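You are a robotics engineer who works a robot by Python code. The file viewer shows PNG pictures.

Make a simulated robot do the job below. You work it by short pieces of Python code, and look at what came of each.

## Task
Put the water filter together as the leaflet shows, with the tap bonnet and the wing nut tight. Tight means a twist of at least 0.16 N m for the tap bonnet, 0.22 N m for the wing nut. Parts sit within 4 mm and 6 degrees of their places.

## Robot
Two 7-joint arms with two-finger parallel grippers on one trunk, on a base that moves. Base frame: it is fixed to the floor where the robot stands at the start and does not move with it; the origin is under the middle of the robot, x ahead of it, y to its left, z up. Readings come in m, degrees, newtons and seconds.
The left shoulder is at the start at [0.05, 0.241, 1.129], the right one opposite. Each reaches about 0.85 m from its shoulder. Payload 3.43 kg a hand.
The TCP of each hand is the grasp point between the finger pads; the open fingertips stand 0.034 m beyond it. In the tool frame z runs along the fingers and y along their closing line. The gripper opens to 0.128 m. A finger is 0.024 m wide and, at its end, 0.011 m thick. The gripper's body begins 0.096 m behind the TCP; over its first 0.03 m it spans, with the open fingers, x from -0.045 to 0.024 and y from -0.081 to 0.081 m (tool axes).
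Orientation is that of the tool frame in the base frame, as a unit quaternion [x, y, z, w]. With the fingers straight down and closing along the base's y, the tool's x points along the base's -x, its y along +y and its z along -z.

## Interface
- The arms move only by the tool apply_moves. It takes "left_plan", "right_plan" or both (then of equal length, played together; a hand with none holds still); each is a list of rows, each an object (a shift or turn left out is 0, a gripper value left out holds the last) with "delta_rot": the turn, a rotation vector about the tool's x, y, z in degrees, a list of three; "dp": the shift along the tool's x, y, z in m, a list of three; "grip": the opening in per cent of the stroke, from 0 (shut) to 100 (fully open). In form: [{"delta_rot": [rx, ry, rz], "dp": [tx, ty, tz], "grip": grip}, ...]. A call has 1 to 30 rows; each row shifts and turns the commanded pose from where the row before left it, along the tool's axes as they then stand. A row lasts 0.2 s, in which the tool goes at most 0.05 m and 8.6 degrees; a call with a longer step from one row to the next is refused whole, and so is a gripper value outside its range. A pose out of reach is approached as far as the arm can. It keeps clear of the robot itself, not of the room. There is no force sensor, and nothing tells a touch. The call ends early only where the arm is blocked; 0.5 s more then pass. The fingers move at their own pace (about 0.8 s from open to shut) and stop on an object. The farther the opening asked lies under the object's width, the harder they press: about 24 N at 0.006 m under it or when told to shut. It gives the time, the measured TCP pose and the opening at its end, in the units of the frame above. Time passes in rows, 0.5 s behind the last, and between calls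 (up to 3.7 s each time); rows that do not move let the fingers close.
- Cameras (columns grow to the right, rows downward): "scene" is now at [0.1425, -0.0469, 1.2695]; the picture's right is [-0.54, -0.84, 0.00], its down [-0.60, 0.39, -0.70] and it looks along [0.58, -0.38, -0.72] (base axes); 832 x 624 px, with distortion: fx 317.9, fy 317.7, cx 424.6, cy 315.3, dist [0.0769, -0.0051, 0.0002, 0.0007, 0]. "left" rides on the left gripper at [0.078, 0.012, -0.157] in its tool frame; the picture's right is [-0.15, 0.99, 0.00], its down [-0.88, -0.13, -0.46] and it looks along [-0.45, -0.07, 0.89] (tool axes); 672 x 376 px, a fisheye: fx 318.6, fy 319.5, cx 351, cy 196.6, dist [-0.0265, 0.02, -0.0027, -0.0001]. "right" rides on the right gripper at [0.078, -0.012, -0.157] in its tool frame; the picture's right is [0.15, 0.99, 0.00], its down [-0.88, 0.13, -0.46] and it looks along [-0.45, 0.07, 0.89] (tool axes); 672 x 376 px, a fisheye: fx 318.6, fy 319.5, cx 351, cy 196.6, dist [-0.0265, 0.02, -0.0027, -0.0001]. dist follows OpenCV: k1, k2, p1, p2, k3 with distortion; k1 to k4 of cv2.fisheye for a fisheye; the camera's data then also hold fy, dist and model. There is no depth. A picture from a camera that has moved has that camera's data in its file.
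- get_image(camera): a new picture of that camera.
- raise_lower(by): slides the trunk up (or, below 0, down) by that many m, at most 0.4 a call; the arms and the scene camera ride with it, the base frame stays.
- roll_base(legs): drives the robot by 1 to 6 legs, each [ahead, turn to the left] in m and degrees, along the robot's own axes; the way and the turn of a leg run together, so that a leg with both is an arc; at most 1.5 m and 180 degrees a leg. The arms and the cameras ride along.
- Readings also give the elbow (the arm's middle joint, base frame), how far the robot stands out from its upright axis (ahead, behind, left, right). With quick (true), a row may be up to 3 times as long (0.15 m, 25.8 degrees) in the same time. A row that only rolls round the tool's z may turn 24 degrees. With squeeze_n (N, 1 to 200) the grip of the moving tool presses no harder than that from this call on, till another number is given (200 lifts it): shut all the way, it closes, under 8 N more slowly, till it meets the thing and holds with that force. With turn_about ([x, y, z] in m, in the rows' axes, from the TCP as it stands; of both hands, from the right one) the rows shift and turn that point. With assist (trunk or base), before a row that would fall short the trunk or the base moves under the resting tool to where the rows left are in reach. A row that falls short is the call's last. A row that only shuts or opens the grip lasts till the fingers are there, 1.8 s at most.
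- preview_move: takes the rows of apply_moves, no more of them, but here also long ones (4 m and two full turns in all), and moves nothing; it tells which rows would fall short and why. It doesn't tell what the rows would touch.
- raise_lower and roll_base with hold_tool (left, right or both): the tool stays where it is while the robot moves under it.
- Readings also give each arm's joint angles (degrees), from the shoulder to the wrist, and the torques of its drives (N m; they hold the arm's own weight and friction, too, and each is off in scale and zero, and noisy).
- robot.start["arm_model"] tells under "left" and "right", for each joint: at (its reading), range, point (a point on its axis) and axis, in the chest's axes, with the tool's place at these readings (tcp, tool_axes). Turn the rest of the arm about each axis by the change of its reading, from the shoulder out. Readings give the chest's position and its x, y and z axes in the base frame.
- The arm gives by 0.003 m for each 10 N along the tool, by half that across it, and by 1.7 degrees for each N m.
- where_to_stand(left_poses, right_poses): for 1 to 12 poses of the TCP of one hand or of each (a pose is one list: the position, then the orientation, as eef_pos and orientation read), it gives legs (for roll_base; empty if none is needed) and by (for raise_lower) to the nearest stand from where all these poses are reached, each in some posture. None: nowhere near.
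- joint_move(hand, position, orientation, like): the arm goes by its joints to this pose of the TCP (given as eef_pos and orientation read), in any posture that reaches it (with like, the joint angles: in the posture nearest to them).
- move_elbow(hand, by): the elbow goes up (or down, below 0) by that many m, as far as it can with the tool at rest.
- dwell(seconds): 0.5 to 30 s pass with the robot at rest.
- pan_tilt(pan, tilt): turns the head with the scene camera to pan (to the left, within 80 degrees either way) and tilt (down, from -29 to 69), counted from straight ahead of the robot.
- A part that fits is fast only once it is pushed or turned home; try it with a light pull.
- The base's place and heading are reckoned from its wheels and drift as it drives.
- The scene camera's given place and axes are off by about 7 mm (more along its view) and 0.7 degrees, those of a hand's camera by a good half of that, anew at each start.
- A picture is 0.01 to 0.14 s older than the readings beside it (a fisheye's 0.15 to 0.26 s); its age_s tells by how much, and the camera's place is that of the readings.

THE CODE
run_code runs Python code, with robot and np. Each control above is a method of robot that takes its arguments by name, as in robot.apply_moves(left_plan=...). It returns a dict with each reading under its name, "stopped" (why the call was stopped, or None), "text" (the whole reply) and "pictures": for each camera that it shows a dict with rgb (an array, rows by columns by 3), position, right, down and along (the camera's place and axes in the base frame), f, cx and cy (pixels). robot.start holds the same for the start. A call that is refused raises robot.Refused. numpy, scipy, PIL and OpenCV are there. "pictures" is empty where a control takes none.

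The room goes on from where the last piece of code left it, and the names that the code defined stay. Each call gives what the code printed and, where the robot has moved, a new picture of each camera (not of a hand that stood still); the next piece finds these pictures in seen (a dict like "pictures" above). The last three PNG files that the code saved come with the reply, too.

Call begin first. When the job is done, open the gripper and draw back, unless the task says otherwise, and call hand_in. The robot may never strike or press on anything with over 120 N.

Request:
begin()

```text
The code runs in /workdir/runs/start0.
time: 0.0
left_eef_pos: [0.4394, 0.0194, 1.1101]
left_orientation: [0.0, 1.0, 0.0, 0.0]
left_width: 0.128
left_joint angles: [111.6, 11.3, -79.2, 78.3, -71.3, 108.2, -107.9]
left_joint torques: [16.93, -0.77, 5.4, -1.46, 0.1, 0.22, -0.08]
left_elbow: [0.3331, 0.2849, 1.2451]
right_eef_pos: [0.262, -0.3535, 1.1667]
right_orientation: [0.0, 1.0, -0.001, 0.001]
right_width: 0.1279
right_joint angles: [17.8, 124.9, 18.7, 114.3, -41.8, 105.5, -148.4]
right_joint torques: [2.53, 9.93, 2.73, -2.04, -0.03, 0.04, 0.01]
right_elbow: [0.0113, -0.4936, 1.3109]
trunk travel left (down, up): [-0.3, 0.101]
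robot x, y, heading: [-0.0035, 0.0017, -0.1]
stands out: [0.485, 0.28, 0.347, 0.566]
chest position: [0.0018, 0.001, 1.1282]
chest axes: [[1.0, 0.0, 0.0], [0.0, 1.0, 0.0], [0.0, 0.0, 1.0]]
head pan, tilt: [-32.9, 45.8]
at 0 s; pictures: scene, right, left
```

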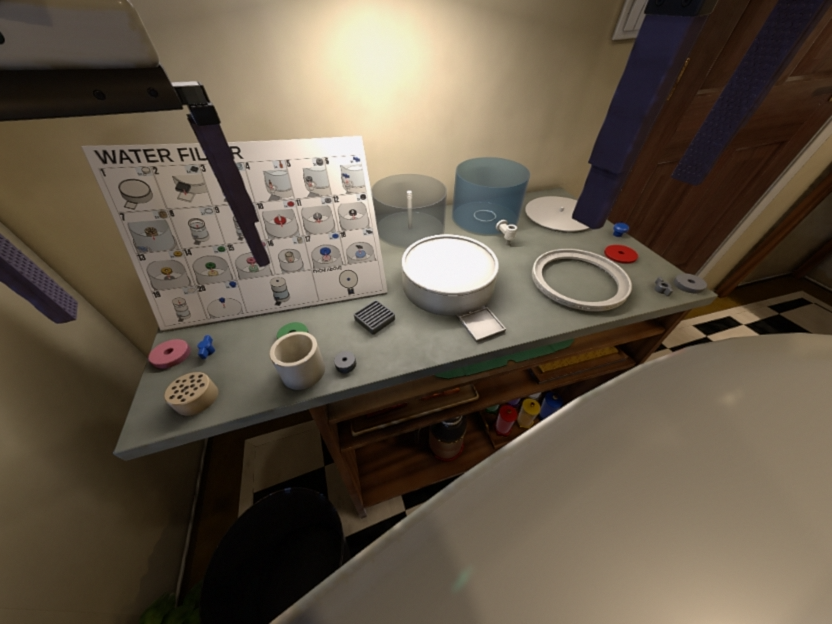

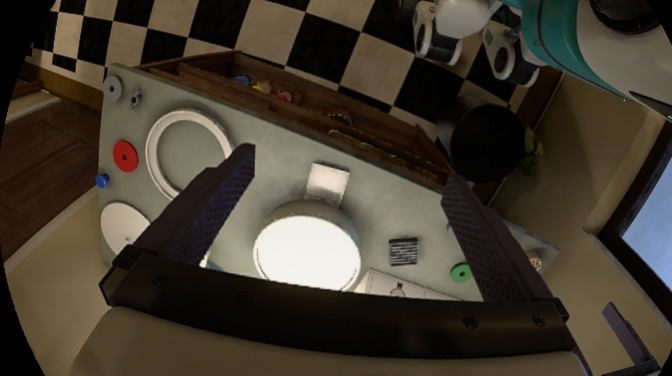

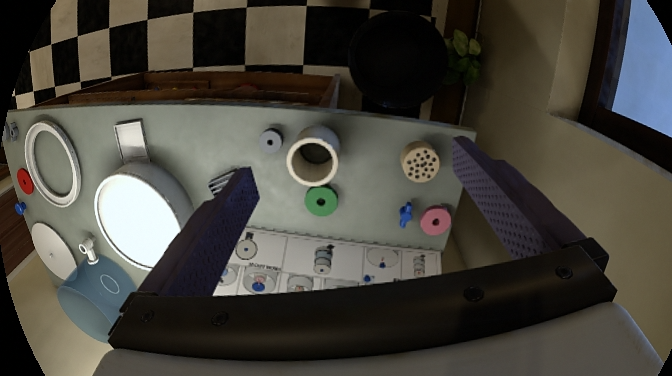

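```python
import time, os, json
print(os.getcwd(), os.listdir('.'))
for k,v in robot.start.items():
    if k not in('pictures','text'): print(k, v)
for c,p in robot.start['pictures'].items():
    print(c,{k:(v if k!='rgb' else v.shape) for k,v in p.items()})
from PIL import Image
im=Image.fromarray(robot.start['pictures']['scene']['rgb'])
im.crop((70,120,400,340)).resize((1650,1100),Image.LANCZOS).save('a.png')
print([m for m in dir(robot) if not m.startswith('_')])
```

```text
/workdir/runs/start0 ['now.json', '.link', '.new', '.mark', '.shown', 'printed.txt', 'pics']
stopped None
time 0.0
left_eef_pos [0.4394, 0.0194, 1.1101]
left_orientation [0.0, 1.0, 0.0, 0.0]
left_width 0.128
left_joint angles [111.6, 11.3, -79.2, 78.3, -71.3, 108.2, -107.9]
left_joint torques [16.93, -0.77, 5.4, -1.46, 0.1, 0.22, -0.08]
left_elbow [0.3331, 0.2849, 1.2451]
right_eef_pos [0.262, -0.3535, 1.1667]
right_orientation [0.0, 1.0, -0.001, 0.001]
right_width 0.1279
right_joint angles [17.8, 124.9, 18.7, 114.3, -41.8, 105.5, -148.4]
right_joint torques [2.53, 9.93, 2.73, -2.04, -0.03, 0.04, 0.01]
right_elbow [0.0113, -0.4936, 1.3109]
trunk travel left (down, up) [-0.3, 0.101]
robot x, y, heading [-0.0035, 0.0017, -0.1]
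stands out [0.485, 0.28, 0.347, 0.566]
chest position [0.0018, 0.001, 1.1282]
chest axes [[1.0, 0.0, 0.0], [0.0, 1.0, 0.0], [0.0, 0.0, 1.0]]
head pan, tilt [-32.9, 45.8]
arm_model {'left': {'at': [111.58, 11.32, -79.23, 78.35, -71.34, 108.21, -107.93], 'range': [[-66.0, 170.0], [-23.0, 147.0], [-147.0, 147.0], [2.0, 144.0], [-164.0, 164.0], [-115.0, 115.0], [-172.0, 172.0]], 'point': [[0.05, 0.1768, 0.0], [0.05, 0.2412, 0.0], [0.1348, 0.2594, 0.0335], [0.3349, 0.2827, 0.1167], [0.3804, 0.2037, 0.1528], [0.44, 0.0193, 0.2165], [0.44, 0.0193, 0.1615]], 'axis': [[0.0, -1.0, 0.0], [-0.3678, 0.0, 0.9299], [-0.9118, -0.1963, -0.3606], [0.3954, -0.1832, -0.9], [-0.2925, 0.9038, -0.3125], [0.9514, 0.3078, -0.0001], [0.0001, 0.0001, 1.0]], 'slides': [False, False, False, False, False, False, False], 'tcp': [0.44, 0.0193, -0.0195], 'tool_axes': [[-1.0, -0.0001, 0.0001], [-0.0001, 1.0, -0.0001], [-0.0001, -0.0001, -1.0]]}, 'right': {'at': [17.81, 124.87, 18.72, 114.3, -41.81, 105.49, -148.38], 'range': [[-66.0, 170.0], [-23.0, 147.0], [-147.0, 147.0], [2.0, 144.0], [-164.0, 164.0], [-115.0, 115.0], [-172.0, 172.0]], 'point': [[0.05, -0.1767, 0.0], [0.05, -0.2411, 0.0], [0.0337, -0.3175, 0.0506], [0.0122, -0.4918, 0.1795], [0.0945, -0.4568, 0.2197], [0.2619, -0.3538, 0.2745], [0.262, -0.3538, 0.2195]], 'axis': [[0.0, -1.0, 0.0], [-0.9521, 0.0, -0.3059], [-0.1749, -0.8205, 0.5443], [-0.5433, 0.5414, 0.6416], [0.8203, 0.5049, 0.2685], [-0.524, 0.8517, -0.0007], [0.0017, 0.0002, -1.0]], 'slides': [False, False, False, False, False, False, False], 'tcp': [0.2623, -0.3537, 0.0385], 'tool_axes': [[-1.0, 0.0003, -0.0017], [0.0003, 1.0, 0.0002], [0.0017, 0.0002, -1.0]]}}
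scene {'position': array([ 0.1425, -0.0469,  1.2695]), 'right': array([-0.5438, -0.8392,  0.    ]), 'down': array([-0.6017,  0.3899, -0.6971]), 'along': array([ 0.585 , -0.3791, -0.717 ]), 'f': 317.9, 'cx': 424.6, 'cy': 315.3, 'fy': 317.7, 'dist': array([ 0.0769, -0.0051,  0.0002,  0.0007,  0.    ]), 'model': 'radial', 'age_s': 0.066, 'rgb': (624, 832, 3)}
right {'position': array([ 0.1852, -0.3671,  1.3237]), 'right': array([-1.456e-01,  9.894e-01, -2.000e-04]), 'down': array([0.8803, 0.1297, 0.4563]), 'along': array([ 0.4515,  0.0663, -0.8899]), 'f': 318.6, 'cx': 351.0, 'cy': 196.6, 'fy': 319.5, 'dist': array([-0.0265,  0.02  , -0.0027, -0.0001]), 'model': 'fisheye', 'age_s': 0.207, 'rgb': (376, 672, 3)}
left {'position': array([0.3623, 0.0308, 1.2655]), 'right': array([1.457e-01, 9.893e-01, 2.000e-04]), 'down': array([ 0.8812, -0.1299,  0.4545]), 'along': array([ 0.4497, -0.0661, -0.8907]), 'f': 318.6, 'cx': 351.0, 'cy': 196.6, 'fy': 319.5, 'dist': array([-0.0265,  0.02  , -0.0027, -0.0001]), 'model': 'fisheye', 'age_s': 0.19, 'rgb': (376, 672, 3)}
['Refused', 'start']
at 0 s; pictures: a.png
```

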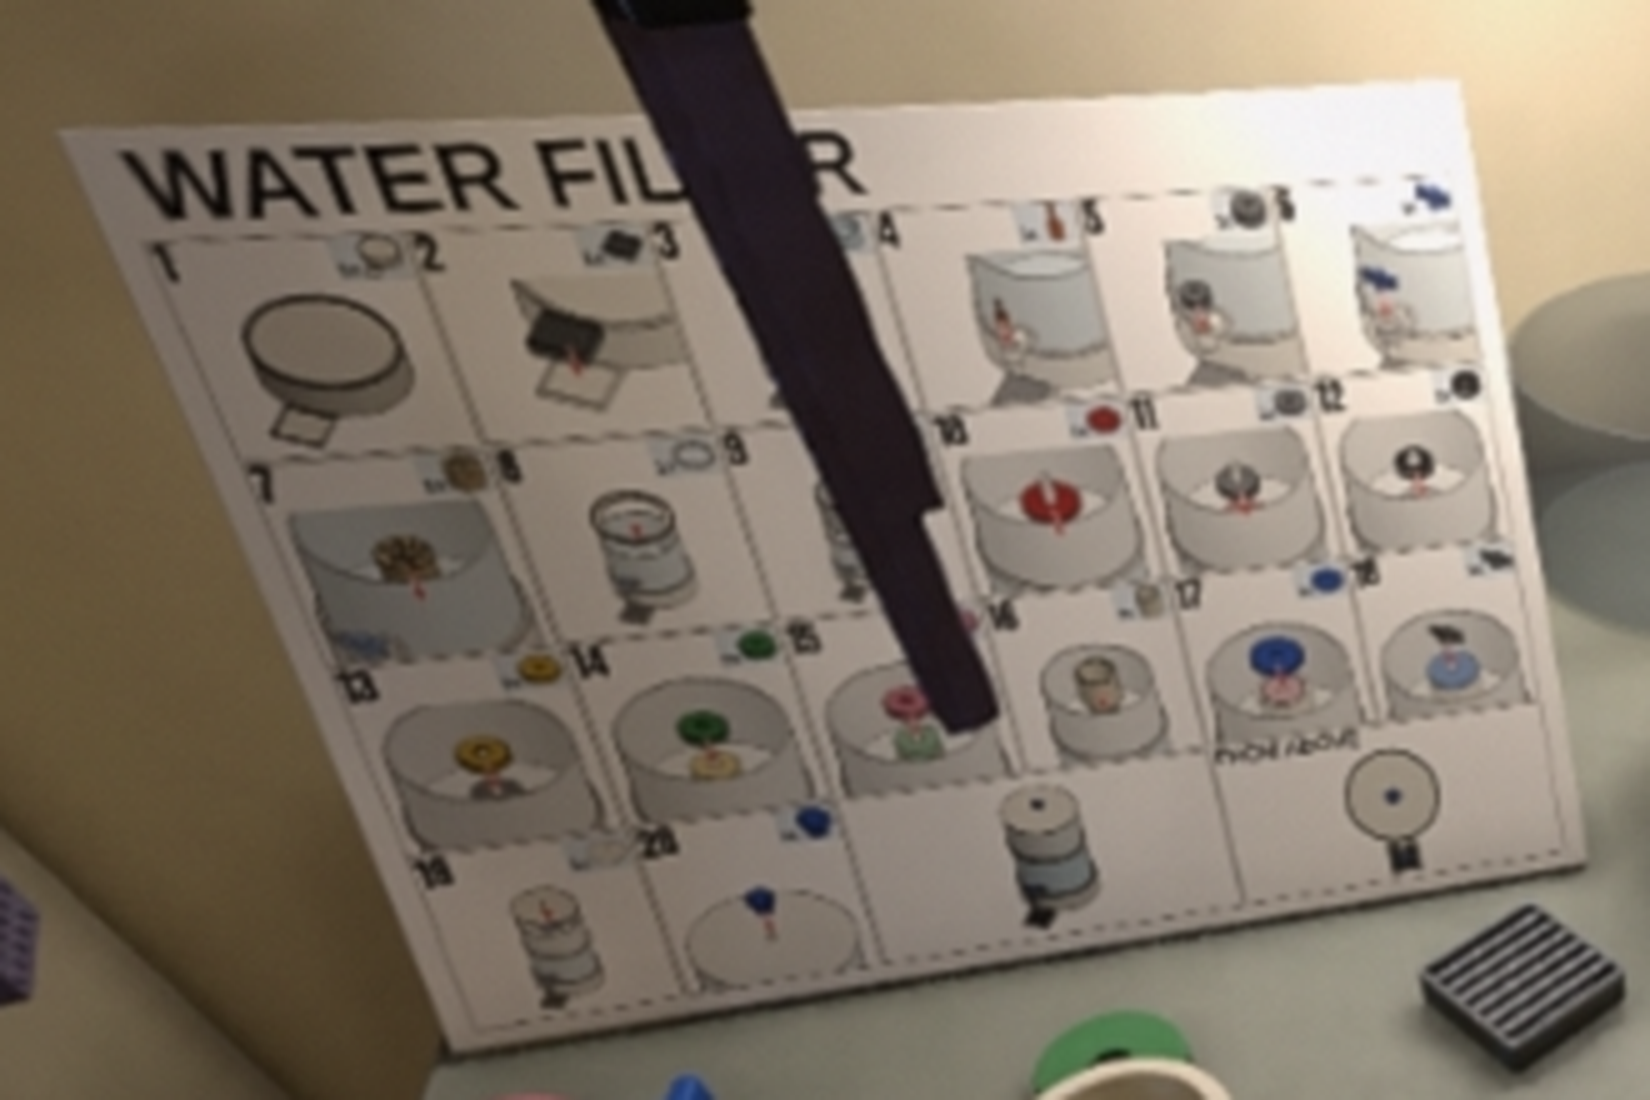

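```python
lib = r'''
import numpy as np, cv2, time, pickle
from PIL import Image, ImageDraw
from scipy.spatial.transform import Rotation as Rot
from scipy.optimize import least_squares
np.set_printoptions(precision=4, suppress=True, linewidth=160)
A=np.array
def unit(v):
    v=np.asarray(v,float); return v/np.linalg.norm(v)
def camR(p): return np.stack([p['right'],p['down'],p['along']],1).astype(float)
def camK(p): return A([[p['f'],0,p['cx']],[0,p['fy'],p['cy']],[0,0,1.]])
def ray(p,uv):
    uv=np.asarray(uv,float).reshape(-1,1,2)
    if p['model']=='fisheye':
        x=(uv[:,0,0]-p['cx'])/p['f']; y=(uv[:,0,1]-p['cy'])/p['fy']
        td=np.hypot(x,y); th=td.copy(); k=p['dist']
        for i in range(12):
            t2=th*th
            f=th*(1+k[0]*t2+k[1]*t2**2+k[2]*t2**3+k[3]*t2**4)-td
            df=1+3*k[0]*t2+5*k[1]*t2**2+7*k[2]*t2**3+9*k[3]*t2**4
            th=th-f/df
        s=np.sin(th)/np.maximum(td,1e-9)
        d=np.stack([x*s,y*s,np.cos(th)],1)
    else:
        n=cv2.undistortPointsIter(uv,camK(p),np.asarray(p['dist'],float),None,None,(3,50,1e-9))[:,0]
        d=np.c_[n,np.ones(len(n))]; d/=np.linalg.norm(d,axis=1)[:,None]
    d=d@camR(p).T
    return d[0] if len(d)==1 else d
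def proj(p,X):
    X=np.asarray(X,float); one=X.ndim==1
    c=(X.reshape(-1,3)-p['position'])@camR(p)
    if p['model']=='fisheye':
        r=np.hypot(c[:,0],c[:,1]); th=np.arctan2(r,c[:,2]); k=p['dist']; t2=th*th
        td=th*(1+k[0]*t2+k[1]*t2**2+k[2]*t2**3+k[3]*t2**4)
        s=td/np.maximum(r,1e-12); x=c[:,0]*s; y=c[:,1]*s
    else:
        zz=np.maximum(c[:,2],1e-4)
        a=c[:,0]/zz; b=c[:,1]/zz; r2=a*a+b*b; k=p['dist']
        r2c=np.minimum(r2,6)
        q=1+k[0]*r2c+k[1]*r2c**2+k[4]*r2c**3
        x=a*q+2*k[2]*a*b+k[3]*(r2+2*a*a); y=b*q+k[2]*(r2+2*b*b)+2*k[3]*a*b
    o=np.stack([x*p['f']+p['cx'],y*p['fy']+p['cy']],1)
    return o[0] if one else o
def onz(p,uv,z):
    d=ray(p,uv); o=np.asarray(p['position'])
    if d.ndim==1: return o+d*(z-o[2])/d[2]
    return o+d*((z-o[2])/d[:,2])[:,None]
def tri(*obs):
    M=np.zeros((3,3)); b=np.zeros(3)
    for p,uv in obs:
        d=ray(p,uv); P=np.eye(3)-np.outer(d,d); M+=P; b+=P@p['position']
    X=np.linalg.solve(M,b)
    return X,[round(float(np.linalg.norm(proj(p,X)-A(uv))),1) for p,uv in obs]
def virt(p,target,fov=30,size=(800,600),up=(0,0,1),gain=1.0):
    # rectified pinhole view from picture p toward 3D point target
    z=unit(A(target)-p['position']); x=unit(np.cross(z,up)); y=np.cross(z,x)
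    W,H=size; f=W/2/np.tan(np.radians(fov/2))
    u,v=np.meshgrid(np.arange(W),np.arange(H))
    d=((u-W/2)/f)[...,None]*x+((v-H/2)/f)[...,None]*y+z
    m=proj(p,p['position']+d.reshape(-1,3)).reshape(H,W,2).astype(np.float32)
    im=cv2.remap(p['rgb'],m[...,0],m[...,1],cv2.INTER_CUBIC)
    if gain!=1: im=np.clip(im.astype(float)*gain,0,255).astype(np.uint8)
    return dict(position=p['position'],right=x,down=y,along=z,f=f,fy=f,cx=W/2,cy=H/2,dist=np.zeros(5),model='radial',rgb=im)
def plane_view(p,o,ex,ey,W,H,res):
    u,v=np.meshgrid(np.arange(W),np.arange(H))
    X=A(o)+(u*res)[...,None]*A(ex)+(v*res)[...,None]*A(ey)
    m=proj(p,X.reshape(-1,3)).reshape(H,W,2).astype(np.float32)
    return cv2.remap(p['rgb'],m[...,0],m[...,1],cv2.INTER_CUBIC)
def save(im,name='a.png'):
    if isinstance(im,dict): im=im['rgb']
    if isinstance(im,np.ndarray): im=Image.fromarray(im)
    im.save(name)
def crop(p,box,s=4,name=None,grid=True,pts=None,gamma=1.0,curves=None):
    rgb=p['rgb'] if isinstance(p,dict) else p
    x0,y0,x1,y1=[int(round(b)) for b in box]
    if gamma!=1: rgb=(255*(rgb/255.)**gamma).astype(np.uint8)
    im=Image.fromarray(rgb).crop((x0,y0,x1,y1)).resize(((x1-x0)*s,(y1-y0)*s),Image.BICUBIC)
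    d=ImageDraw.Draw(im)
    T=lambda q:((q[0]-x0+.5)*s-.5,(q[1]-y0+.5)*s-.5)
    if grid:
        st=10 if s>=4 else (20 if s>=2 else 50)
        for x in range((x0//st+1)*st,x1,st):
            X=T((x,0))[0]; d.line([(X,0),(X,6)],fill=(255,255,0)); d.text((X-8,7),str(x),fill=(255,255,0))
        for y in range((y0//st+1)*st,y1,st):
            Y=T((0,y))[1]; d.line([(0,Y),(6,Y)],fill=(255,255,0)); d.text((8,Y-5),str(y),fill=(255,255,0))
    if pts is not None:
        for q in np.asarray(pts).reshape(-1,2):
            X,Y=T(q); d.ellipse([X-1.5,Y-1.5,X+1.5,Y+1.5],fill=(255,0,255))
    if curves is not None:
        for c in curves:
            d.line([T(q) for q in c],fill=(0,255,0))
    if name: im.save(name)
    return im
def hcat(ims,name=None):
    ims=[Image.fromarray(i) if isinstance(i,np.ndarray) else i for i in ims]
    o=Image.new('RGB',(sum(i.width for i in ims),max(i.height for i in ims))); x=0
    for i in ims: o.paste(i,(x,0)); x+=i.width
    if name: o.save(name)
    return o
def vcat(ims,name=None):
    ims=[Image.fromarray(i) if isinstance(i,np.ndarray) else i for i in ims]
    o=Image.new('RGB',(max(i.width for i in ims),sum(i.height for i in ims))); y=0
    for i in ims: o.paste(i,(0,y)); y+=i.height
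    if name: o.save(name)
    return o
def circ(c,r,n=48,a0=0,a1=360):
    t=np.radians(np.linspace(a0,a1,n)); return A(c)+r*np.c_[np.cos(t),np.sin(t),0*t]
'''
open('/workdir/runs/start0/lib1.py','w').write(lib); exec(lib)
P0=robot.start['pictures']; s,l,r=P0['scene'],P0['left'],P0['right']
print('pink',tri((s,(169,352)),(l,(436,221))))
print('grey small',tri((s,(345,360)),(l,(271,140))))
print('red',tri((s,(621,254)),(l,(25,181)),(r,(125,156))))
print('green',tri((l,(321,201)),(r,(461,273))))
print('grey',tri((s,(690,282)),(r,(113,88))))
print('corner',tri((s,(113,453)),(l,(476,131))))
print('corner',tri((s,(718,295)),(r,(110,63))))
crop(s,(360,140,730,350),4,'a.png')
```

```text
pink (array([0.6328, 0.1204, 0.8534]), [3.8, 2.9])
grey small (array([ 0.4721, -0.1031,  0.8445]), [2.8, 3.1])
red (array([ 0.4288, -0.8056,  0.8086]), [4.4, 1.4, 3.4])
green (array([ 0.6001, -0.0547,  0.8032]), [2.0, 1.5])
grey (array([ 0.2872, -0.8281,  0.8043]), [4.6, 3.9])
corner (array([0.4959, 0.1872, 0.849 ]), [4.4, 2.3])
corner (array([ 0.2367, -0.8386,  0.7999]), [5.3, 4.0])
at 0 s; pictures: a.png
```

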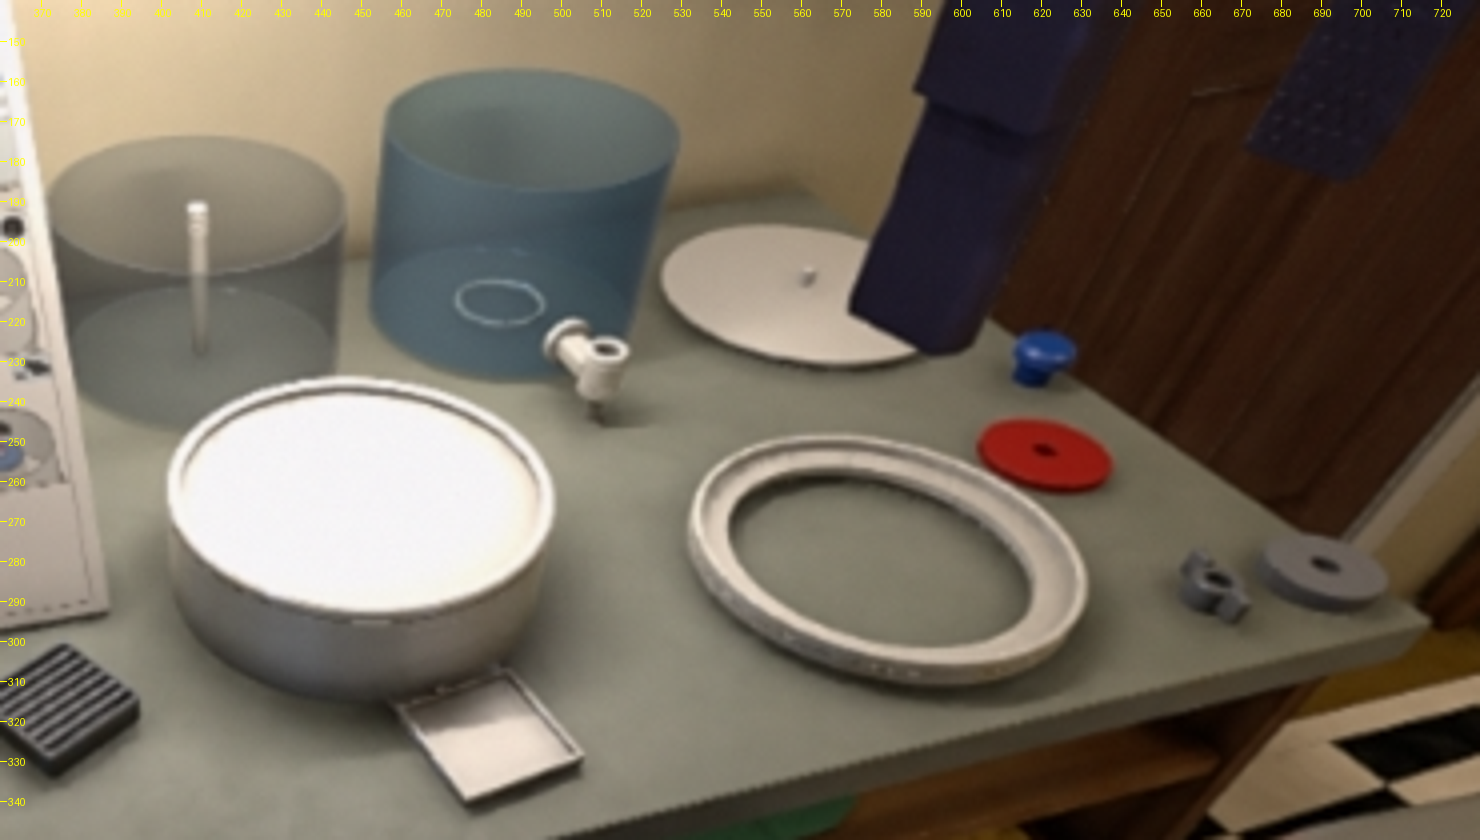

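```python
lib2 = r'''
ST={}
LOG=[]
def upd(r):
    for k,v in r.items():
        if k not in('pictures','text'): ST[k]=v
    ST['last']=r
    return r
def pose(h):
    return A(ST[h+'_eef_pos'],float), Rot.from_quat(ST[h+'_orientation']).as_matrix()
def Rz(a): return Rot.from_euler('z',a,degrees=True).as_matrix()
def Ry(a): return Rot.from_euler('y',a,degrees=True).as_matrix()
def Rx(a): return Rot.from_euler('x',a,degrees=True).as_matrix()
DOWN=np.diag([-1.,1,-1])
def ori(yaw=0,pitch=0,roll=0,spin=0):
    # pitch>0: fingers lean forward (toward heading yaw); roll>0 fingers lean to left; spin about the tool z
    return Rz(yaw)@Rx(roll)@Ry(-pitch)@DOWN@Rz(spin)
def quat(R): return [float(x) for x in Rot.from_matrix(R).as_quat()]
def fk(h,q,chest=None,axes=None,full=False):
    m=robot.start['arm_model'][h]
    R=np.eye(3); t=np.zeros(3); pts=[]
    for i in range(7):
        a=unit(m['axis'][i]); p=A(m['point'][i])
        pts.append(R@p+t)
        Ri=Rot.from_rotvec(a*np.radians(q[i]-m['at'][i])).as_matrix()
        t=t+R@(p-Ri@p); R=R@Ri
    pos=R@A(m['tcp'])+t; Rt=R@A(m['tool_axes']).T
    c=A(ST['chest position']) if chest is None else A(chest)
    Cx=A(ST['chest axes']).T if axes is None else axes
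    if full: return Cx@pos+c,Cx@Rt,A(pts)@Cx.T+c
    return Cx@pos+c,Cx@Rt
def ik(h,pos,R,q0=None,chest=None,axes=None,w=1e-3,margin=3):
    m=robot.start['arm_model'][h]; rg=A(m['range'])
    q0=A(ST[h+'_joint angles'] if q0 is None else q0,float)
    lo=rg[:,0]+margin; hi=rg[:,1]-margin
    def f(q):
        p,Rt=fk(h,q,chest,axes)
        return np.r_[(p-pos)*1000,Rot.from_matrix(R.T@Rt).as_rotvec()*200,w*(q-q0)]
    s=least_squares(f,np.clip(q0,lo+.01,hi-.01),bounds=(lo,hi),max_nfev=60)
    return s.x,float(np.linalg.norm(s.fun[:6]))
def rows_to(p0,R0,p1,R1,step=0.03,astep=6.,nmin=1):
    rv=Rot.from_matrix(R0.T@R1).as_rotvec(); ang=np.degrees(np.linalg.norm(rv))
    n=max(nmin,int(np.ceil(np.linalg.norm(p1-p0)/step-1e-6)),int(np.ceil(ang/astep-1e-6)))
    rows=[]; R=R0.copy()
    for i in range(n):
        rows.append({'dp':[float(x) for x in R.T@((p1-p0)/n)],'delta_rot':[float(x) for x in np.degrees(rv/n)]})
        R=R@Rot.from_rotvec(rv/n).as_matrix()
    return rows
def show(h=None):
    for hh in ([h] if h else ['left','right']):
        p,R=pose(hh)
        print(hh,'p',p,'z',R[:,2].round(3),'y',R[:,1].round(3),'w',ST[hh+'_width'],'q',ST[hh+'_joint angles'])
    if ST.get('stopped'): print('STOPPED',ST['stopped'])
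def pic(c):
    r=robot.get_image(camera=c); 
    p=r['pictures'][c]; 
    for k,v in r.items():
        if k not in('pictures','text','stopped'): ST[k]=v
    if c!='scene': p['tcp']=pose(c)
    return p
'''
open('lib2.py','w').write(lib2); exec(lib2); upd(robot.start)
for h in('left','right'): print(fk(h,ST[h+'_joint angles'])[0],pose(h)[0])
for n,uv in dict(c1=(113,453),c2=(718,295),c3=(559,188),l1=(160,330),l2=(387,293)).items(): print(n,onz(s,uv,0.80))
im=plane_view(s,(1.1,0.4,0.80),(0,-1,0),(-1,0,0),1400,1000,0.001)
save(im,'a.png')
r_=robot.preview_move(left_plan=[{'dp':[0,0,0.01]}]); print(r_['text'])
```

```text
[0.4417 0.02   1.109 ] [0.4394 0.0194 1.1101]
[ 0.264  -0.3527  1.1667] [ 0.262  -0.3535  1.1667]
c1 [0.5371 0.2103 0.8   ]
c2 [ 0.2447 -0.8367  0.8   ]
c3 [ 0.7723 -0.9742  0.8   ]
l1 [0.765  0.1455 0.8   ]
l2 [ 0.6284 -0.2628  0.8   ]
every row is in reach
at 0 s; pictures: scene, a.png
```

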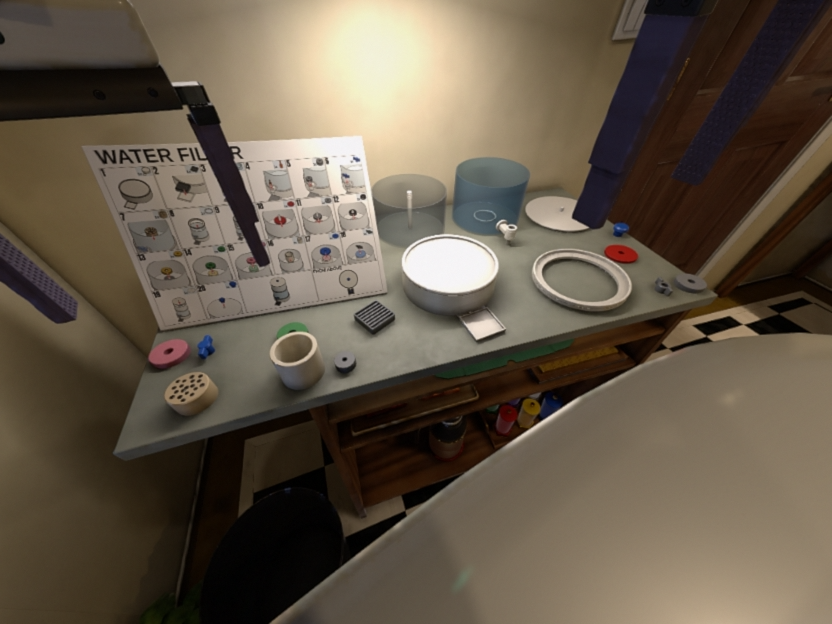

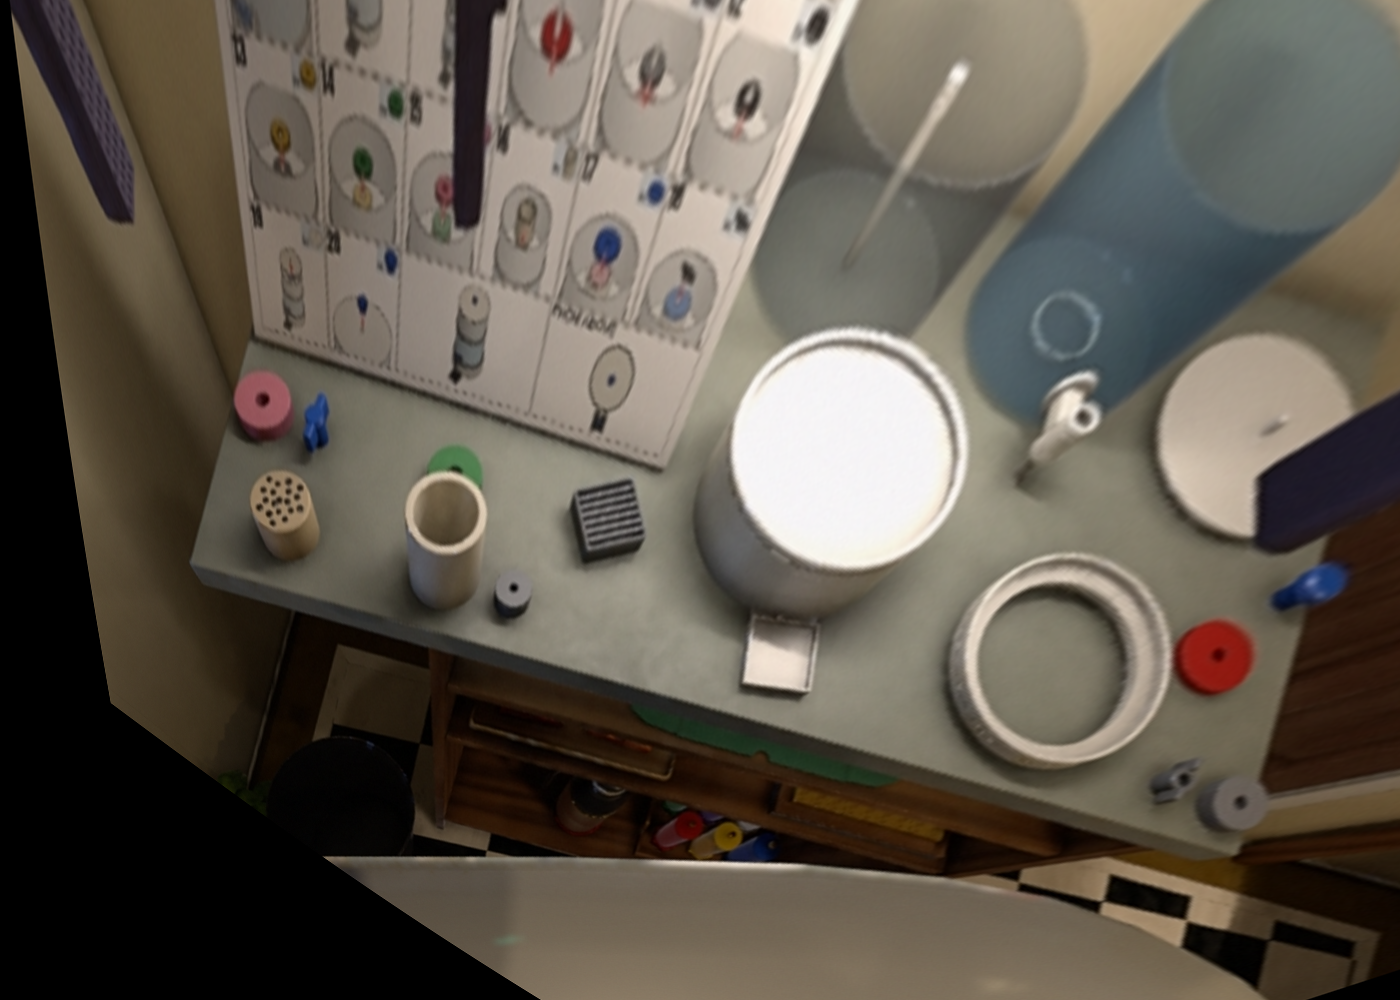

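```python
l1=onz(s,(160,330),.8); l2=onz(s,(387,293),.8); ex=unit(l2-l1)
def onplane(p,uv,o,n):
    d=ray(p,uv); return p['position']+d*((o-p['position'])@n)/(d@n)
t1=onplane(s,(82,146),l1,ex); t2=onplane(s,(361,136),l2,ex); print(t1,t2,np.linalg.norm(t1-l1),np.linalg.norm(l2-l1))
lib3=r'''
def play(h,rows,**kw):
    r=None
    for i in range(0,len(rows),30):
        r=upd(robot.apply_moves(**{h+'_plan':rows[i:i+30]},**kw))
        if r['stopped']:
            print('STOPPED:',r['stopped']); break
    return r
def prev(h,p1,R1,step=0.03,astep=6.):
    p0,R0=pose(h); rows=rows_to(p0,R0,A(p1,float),R1,step,astep)
    if len(rows)>30: rows=rows_to(p0,R0,A(p1,float),R1,step*len(rows)/29,astep*len(rows)/29)
    return robot.preview_move(**{h+'_plan':rows})['text']
def go(h,p1=None,R1=None,grip=None,step=0.03,astep=6.,d=None,quiet=False,**kw):
    p0,R0=pose(h)
    p1=p0 if p1 is None else A(p1,float)
    if d is not None: p1=p1+A(d,float)
    R1=R0 if R1 is None else R1
    rows=rows_to(p0,R0,p1,R1,step,astep)
    if grip is not None: rows[0]['grip']=float(grip)
    r=play(h,rows,**kw)
    p,R=pose(h)
    if not quiet: print(h,'at',p,'err mm',((p-p1)*1000).round(1),'rot',np.degrees(Rot.from_matrix(R@R1.T).as_rotvec()).round(2),'w',ST[h+'_width'])
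    return r
'''
open('lib3.py','w').write(lib3); exec(lib3)
ey=unit((t1-l1)+(t2-l2)); nl=np.cross(ex,ey); print(nl,ey)
CAM={'left':A([.078,.012,-.157]),'right':A([.078,-.012,-.157])}
R=ori(-18,60); c=(l1+l2+t1+t2)/4+nl*0.32
p=c-R@CAM['left']; print(p, 'tip dist',(p+R[:,2]*.034-l1)@nl)
print(prev('left',p,R)); print(ik('left',p,R))
```

```text
[0.9131 0.0959 1.0664] [ 0.7651 -0.3086  1.0666] 0.30877481496461995 0.4305804651415758
[-0.8262  0.2765  0.4909] [ 0.4655 -0.1558  0.8712]
[ 0.6662 -0.0595  1.0794] tip dist 0.12810438263515408
every row is in reach
(array([ 113.8891,    8.2503, -109.8889,   81.6137, -123.5001,   48.7117, -101.9539]), 0.00039395543303552295)
at 0 s; pictures: scene
```

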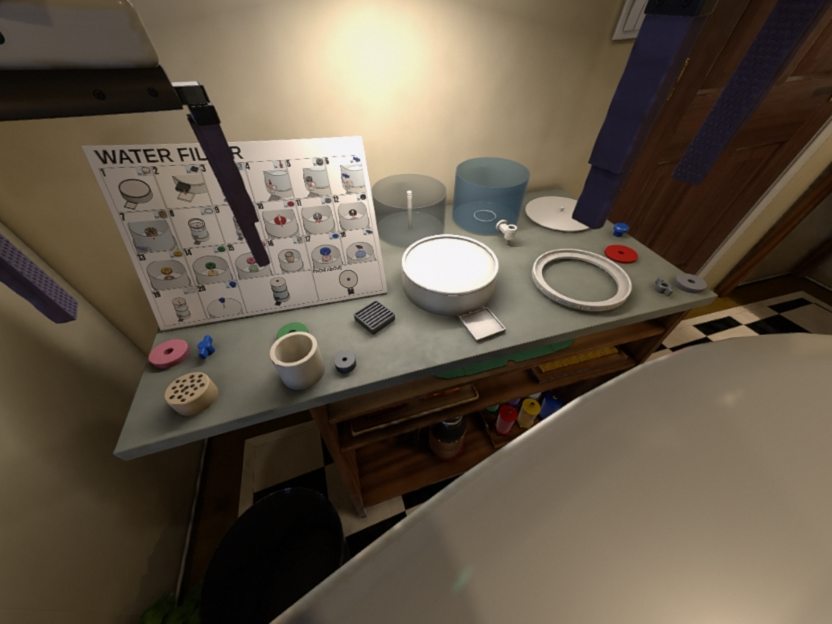

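```python
R=ori(-18,45); c=(l1+l2+t1+t2)/4+nl*0.30
p=c-R@CAM['left']; print(p, 'tip dist',(p+R[:,2]*.034-l1)@nl)
r=go('left',p,R); print(r['text']); print(r['pictures'].keys())
LP=[pic('left')]
im=plane_view(LP[-1],t1,ex,-ey,1440,1040,0.0003); save(im,'a.png')
```

```text
[ 0.6744 -0.0623  1.0247] tip dist 0.09497312421979856
left at [ 0.6765 -0.063   1.027 ] err mm [ 2.1 -0.7  2.3] rot [-0.15  0.15  0.36] w 0.128
time: 2.3
left_eef_pos: [0.6765, -0.063, 1.027]
left_orientation: [0.141, 0.913, -0.06, 0.377]
left_width: 0.128
left_joint angles: [101.0, 3.5, -94.9, 64.6, -112.0, 59.5, -127.9]
left_joint torques: [20.51, -1.63, 5.65, -1.56, -0.72, -0.28, -0.07]
left_elbow: [0.3546, 0.2419, 1.1862]
right_eef_pos: [0.2618, -0.3535, 1.1668]
right_orientation: [0.0, 1.0, -0.001, 0.001]
right_width: 0.1279
right_joint angles: [17.8, 125.0, 18.8, 114.1, -41.7, 105.6, -148.5]
right_joint torques: [2.16, 9.69, 2.6, -2.06, -0.04, 0.01, -0.01]
right_elbow: [0.0141, -0.493, 1.3059]
left joints allow a turn about the tool's z of: [40.0, -320.0]
trunk travel left (down, up): [-0.3, 0.101]
robot x, y, heading: [-0.0035, 0.0017, -0.1]
stands out: [0.731, 0.28, 0.304, 0.566]
chest position: [-0.001, 0.0002, 1.1278]
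chest axes: [[1.0, 0.0, 0.0002], [0.0, 1.0, -0.0001], [-0.0002, 0.0001, 1.0]]
head pan, tilt: [-32.9, 45.8]
dict_keys([])
at 2 s; pictures: scene, left, a.png
```

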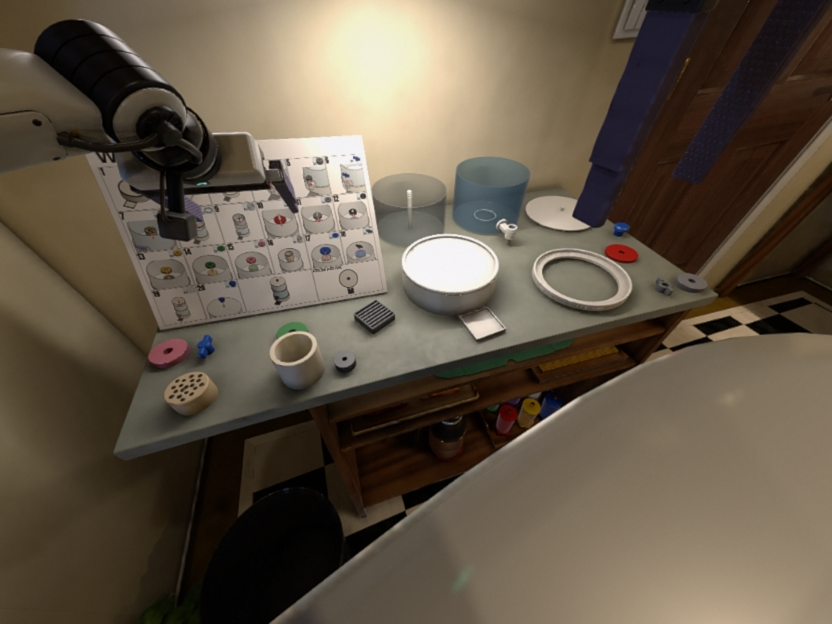

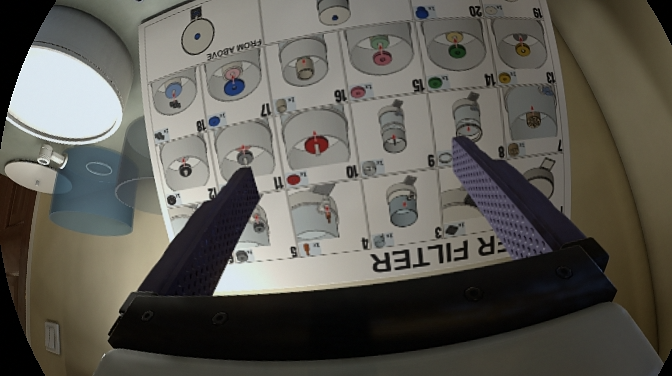

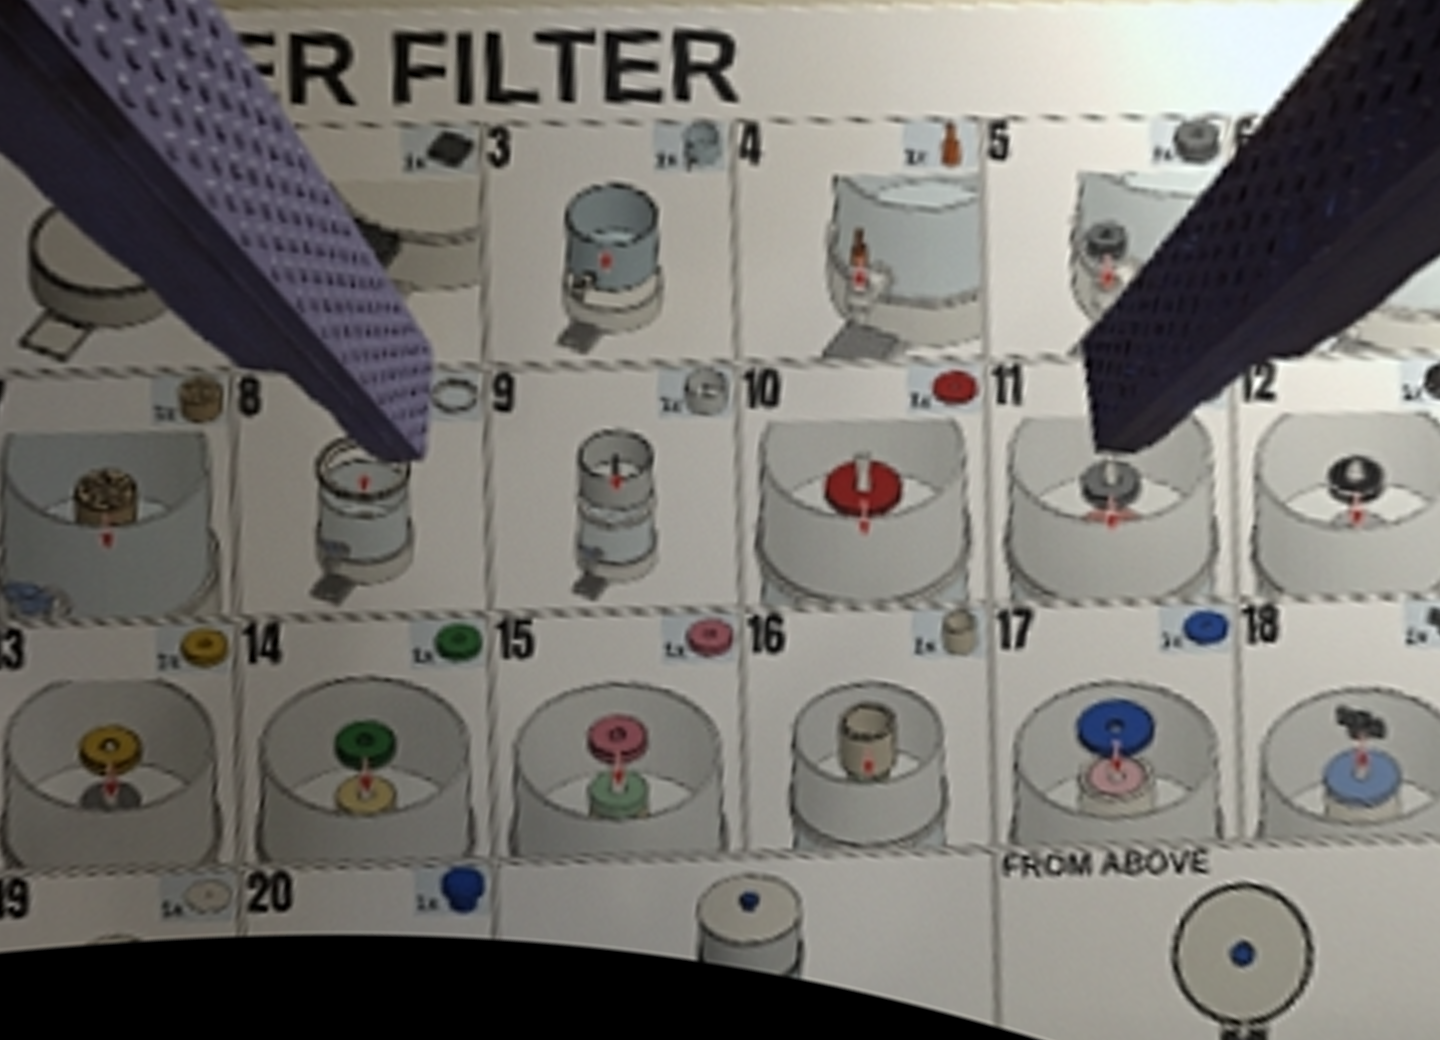

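```python
s=seen['scene']
def lview(u,v,dist,pitch=45):
    R=ori(-18,pitch); tgt=l1+ex*u+ey*v; c=tgt+nl*dist
    p=c-R@CAM['left']; go('left',p,R); LP.append(pic('left')); return LP[-1]
a=lview(0.33,0.26,0.28)
print(tri((LP[0],(316,146)),(s,(281,221))))
im1=plane_view(a,t1+ex*0.19,ex,-ey,1400,1000,0.0002); save(im1,'a.png')
b=lview(0.12,0.24,0.28)
im2=plane_view(b,t1-ex*0.02,ex,-ey,1400,1000,0.0002); save(im2,'b.png')
```

```text
left at [ 0.6904 -0.1418  1.0736] err mm [-13.9  51.5 -34.5] rot [ 0.12 -0.15 -0.37] w 0.128
(array([ 0.7488, -0.1194,  0.9529]), [4.1, 2.1])
left at [0.7625 0.0088 1.0878] err mm [ 0.8 -0.2 -2.9] rot [-0.17  0.15  0.11] w 0.128
at 5 s; pictures: scene, left, a.png, b.png
```

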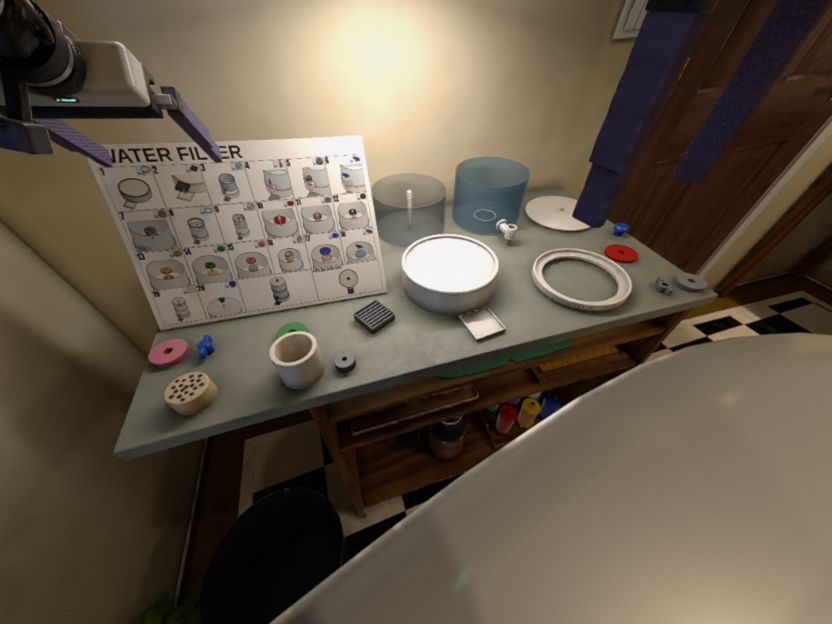

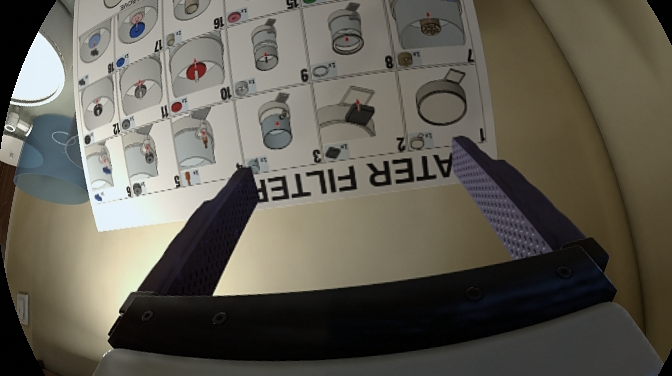

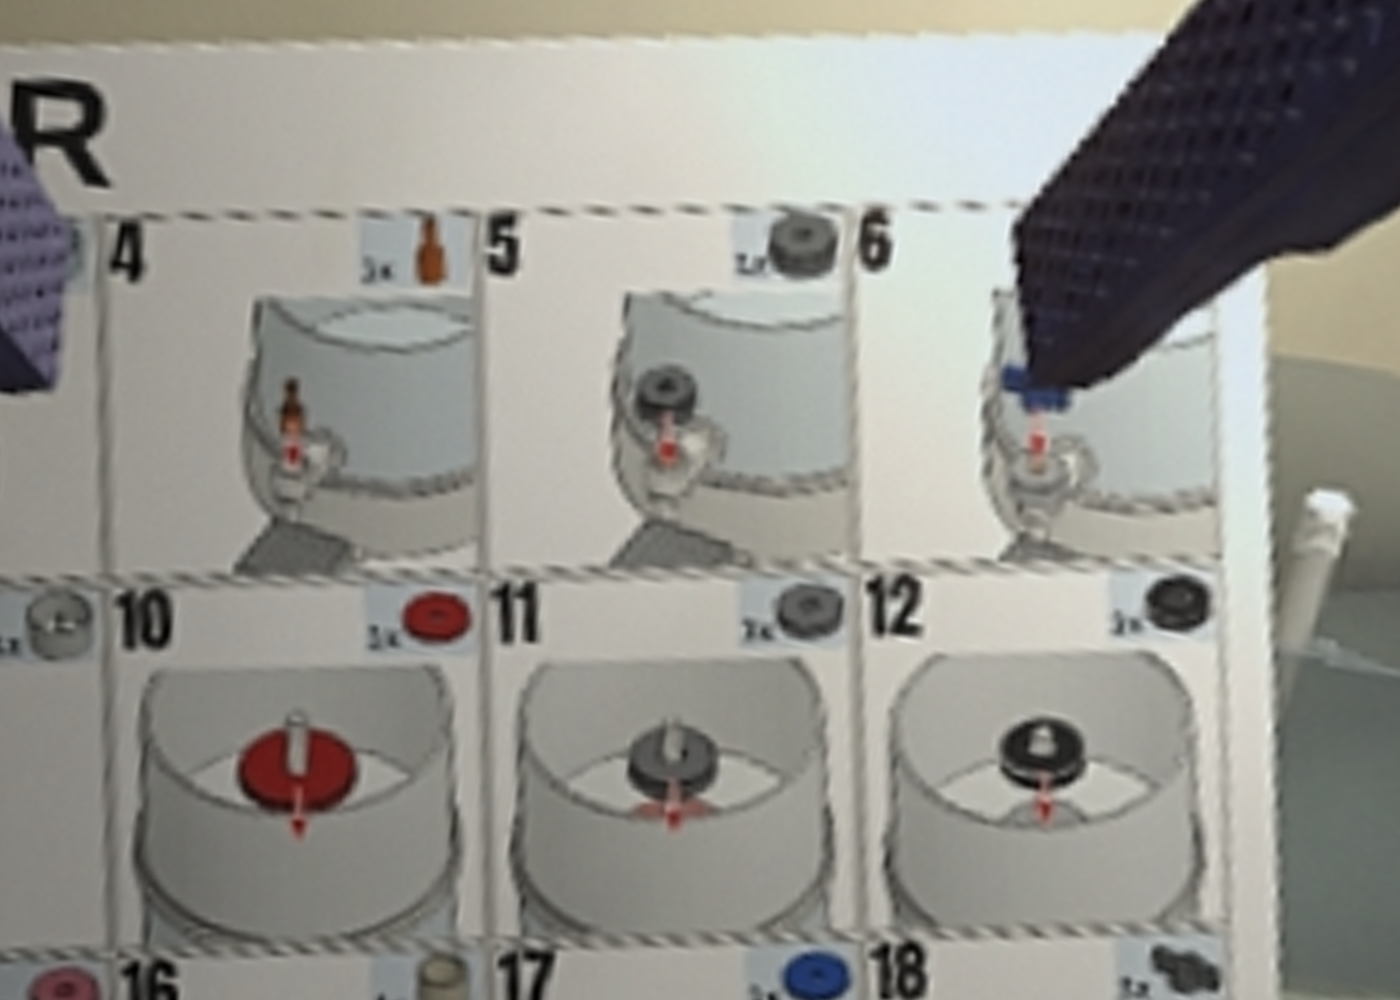

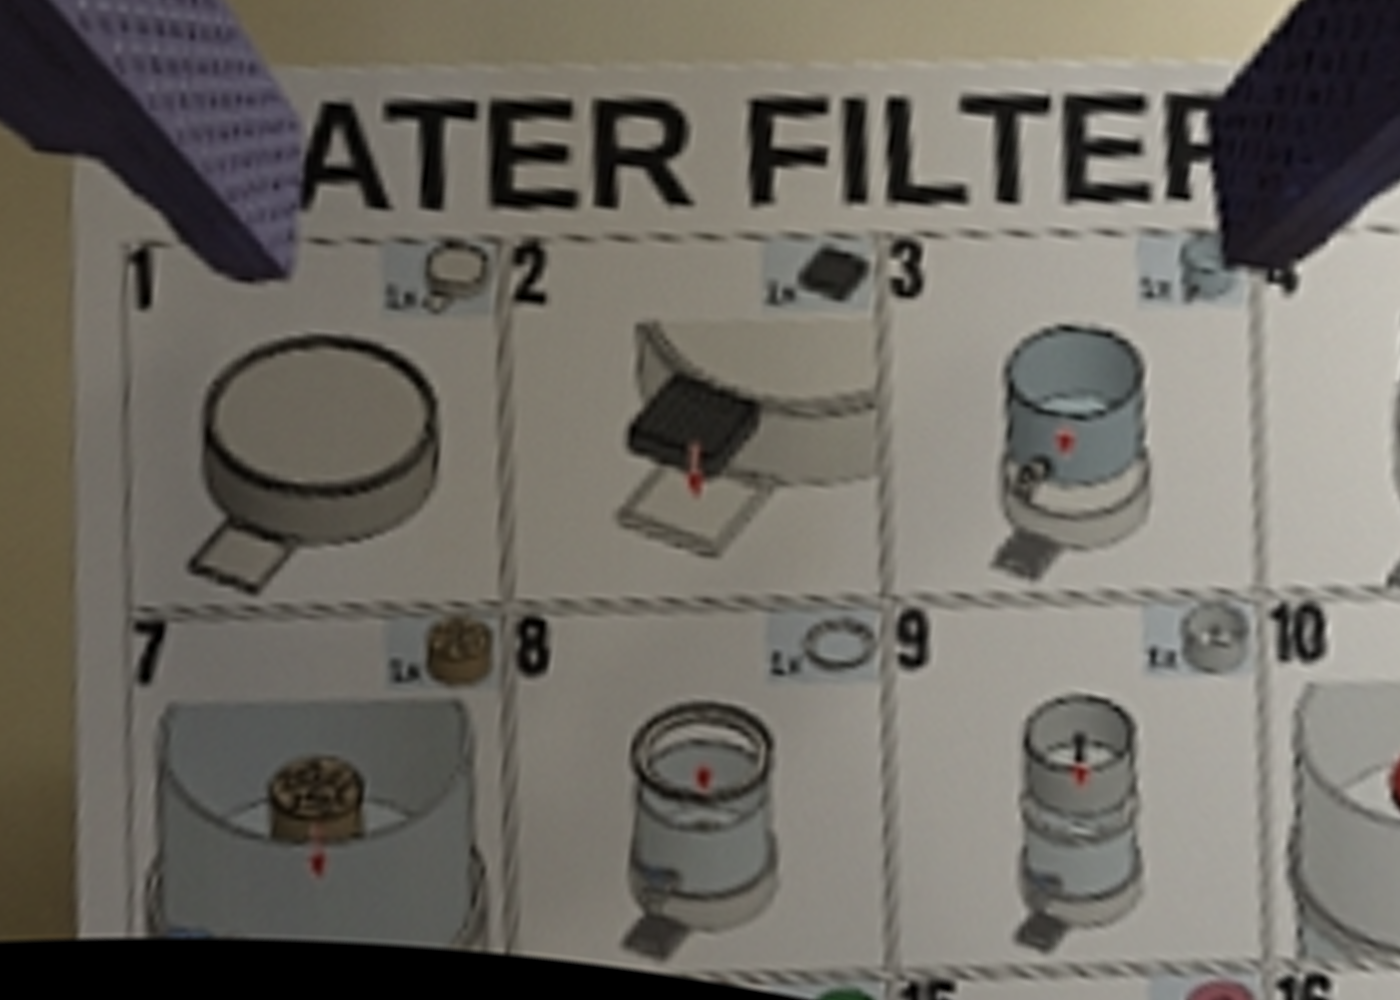

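```python
go('left',(0.45,0.2,1.12),ori(-15,10))
R=ori(35,15); p=A([0.58,-0.42,1.10]); print(prev('right',p,R))
r=go('right',p,R); RP=[pic('right')]
v=virt(RP[-1],(0.8,-0.25,0.8),80,(1400,1000)); save(v,'a.png')
```

```text
left at [0.4491 0.2018 1.1201] err mm [-0.9  1.8  0.1] rot [ 0.07 -0.66  0.01] w 0.128
right hand would fall short: row 8, 9, 10, 11, 12 (row 8: joint 1, 6, 7 at its end (1 is at the shoulder); short by 0.024 m and 3.0 degrees; another posture of the arm reaches the last pose; with assist the robot looks for a place from which the rows are in reach)
right at [ 0.4502 -0.3955  1.1292] err mm [-129.8   24.5   29.2] rot [ -1.89   5.88 -14.39] w 0.1279
at 11 s; pictures: scene, right, left, a.png
```

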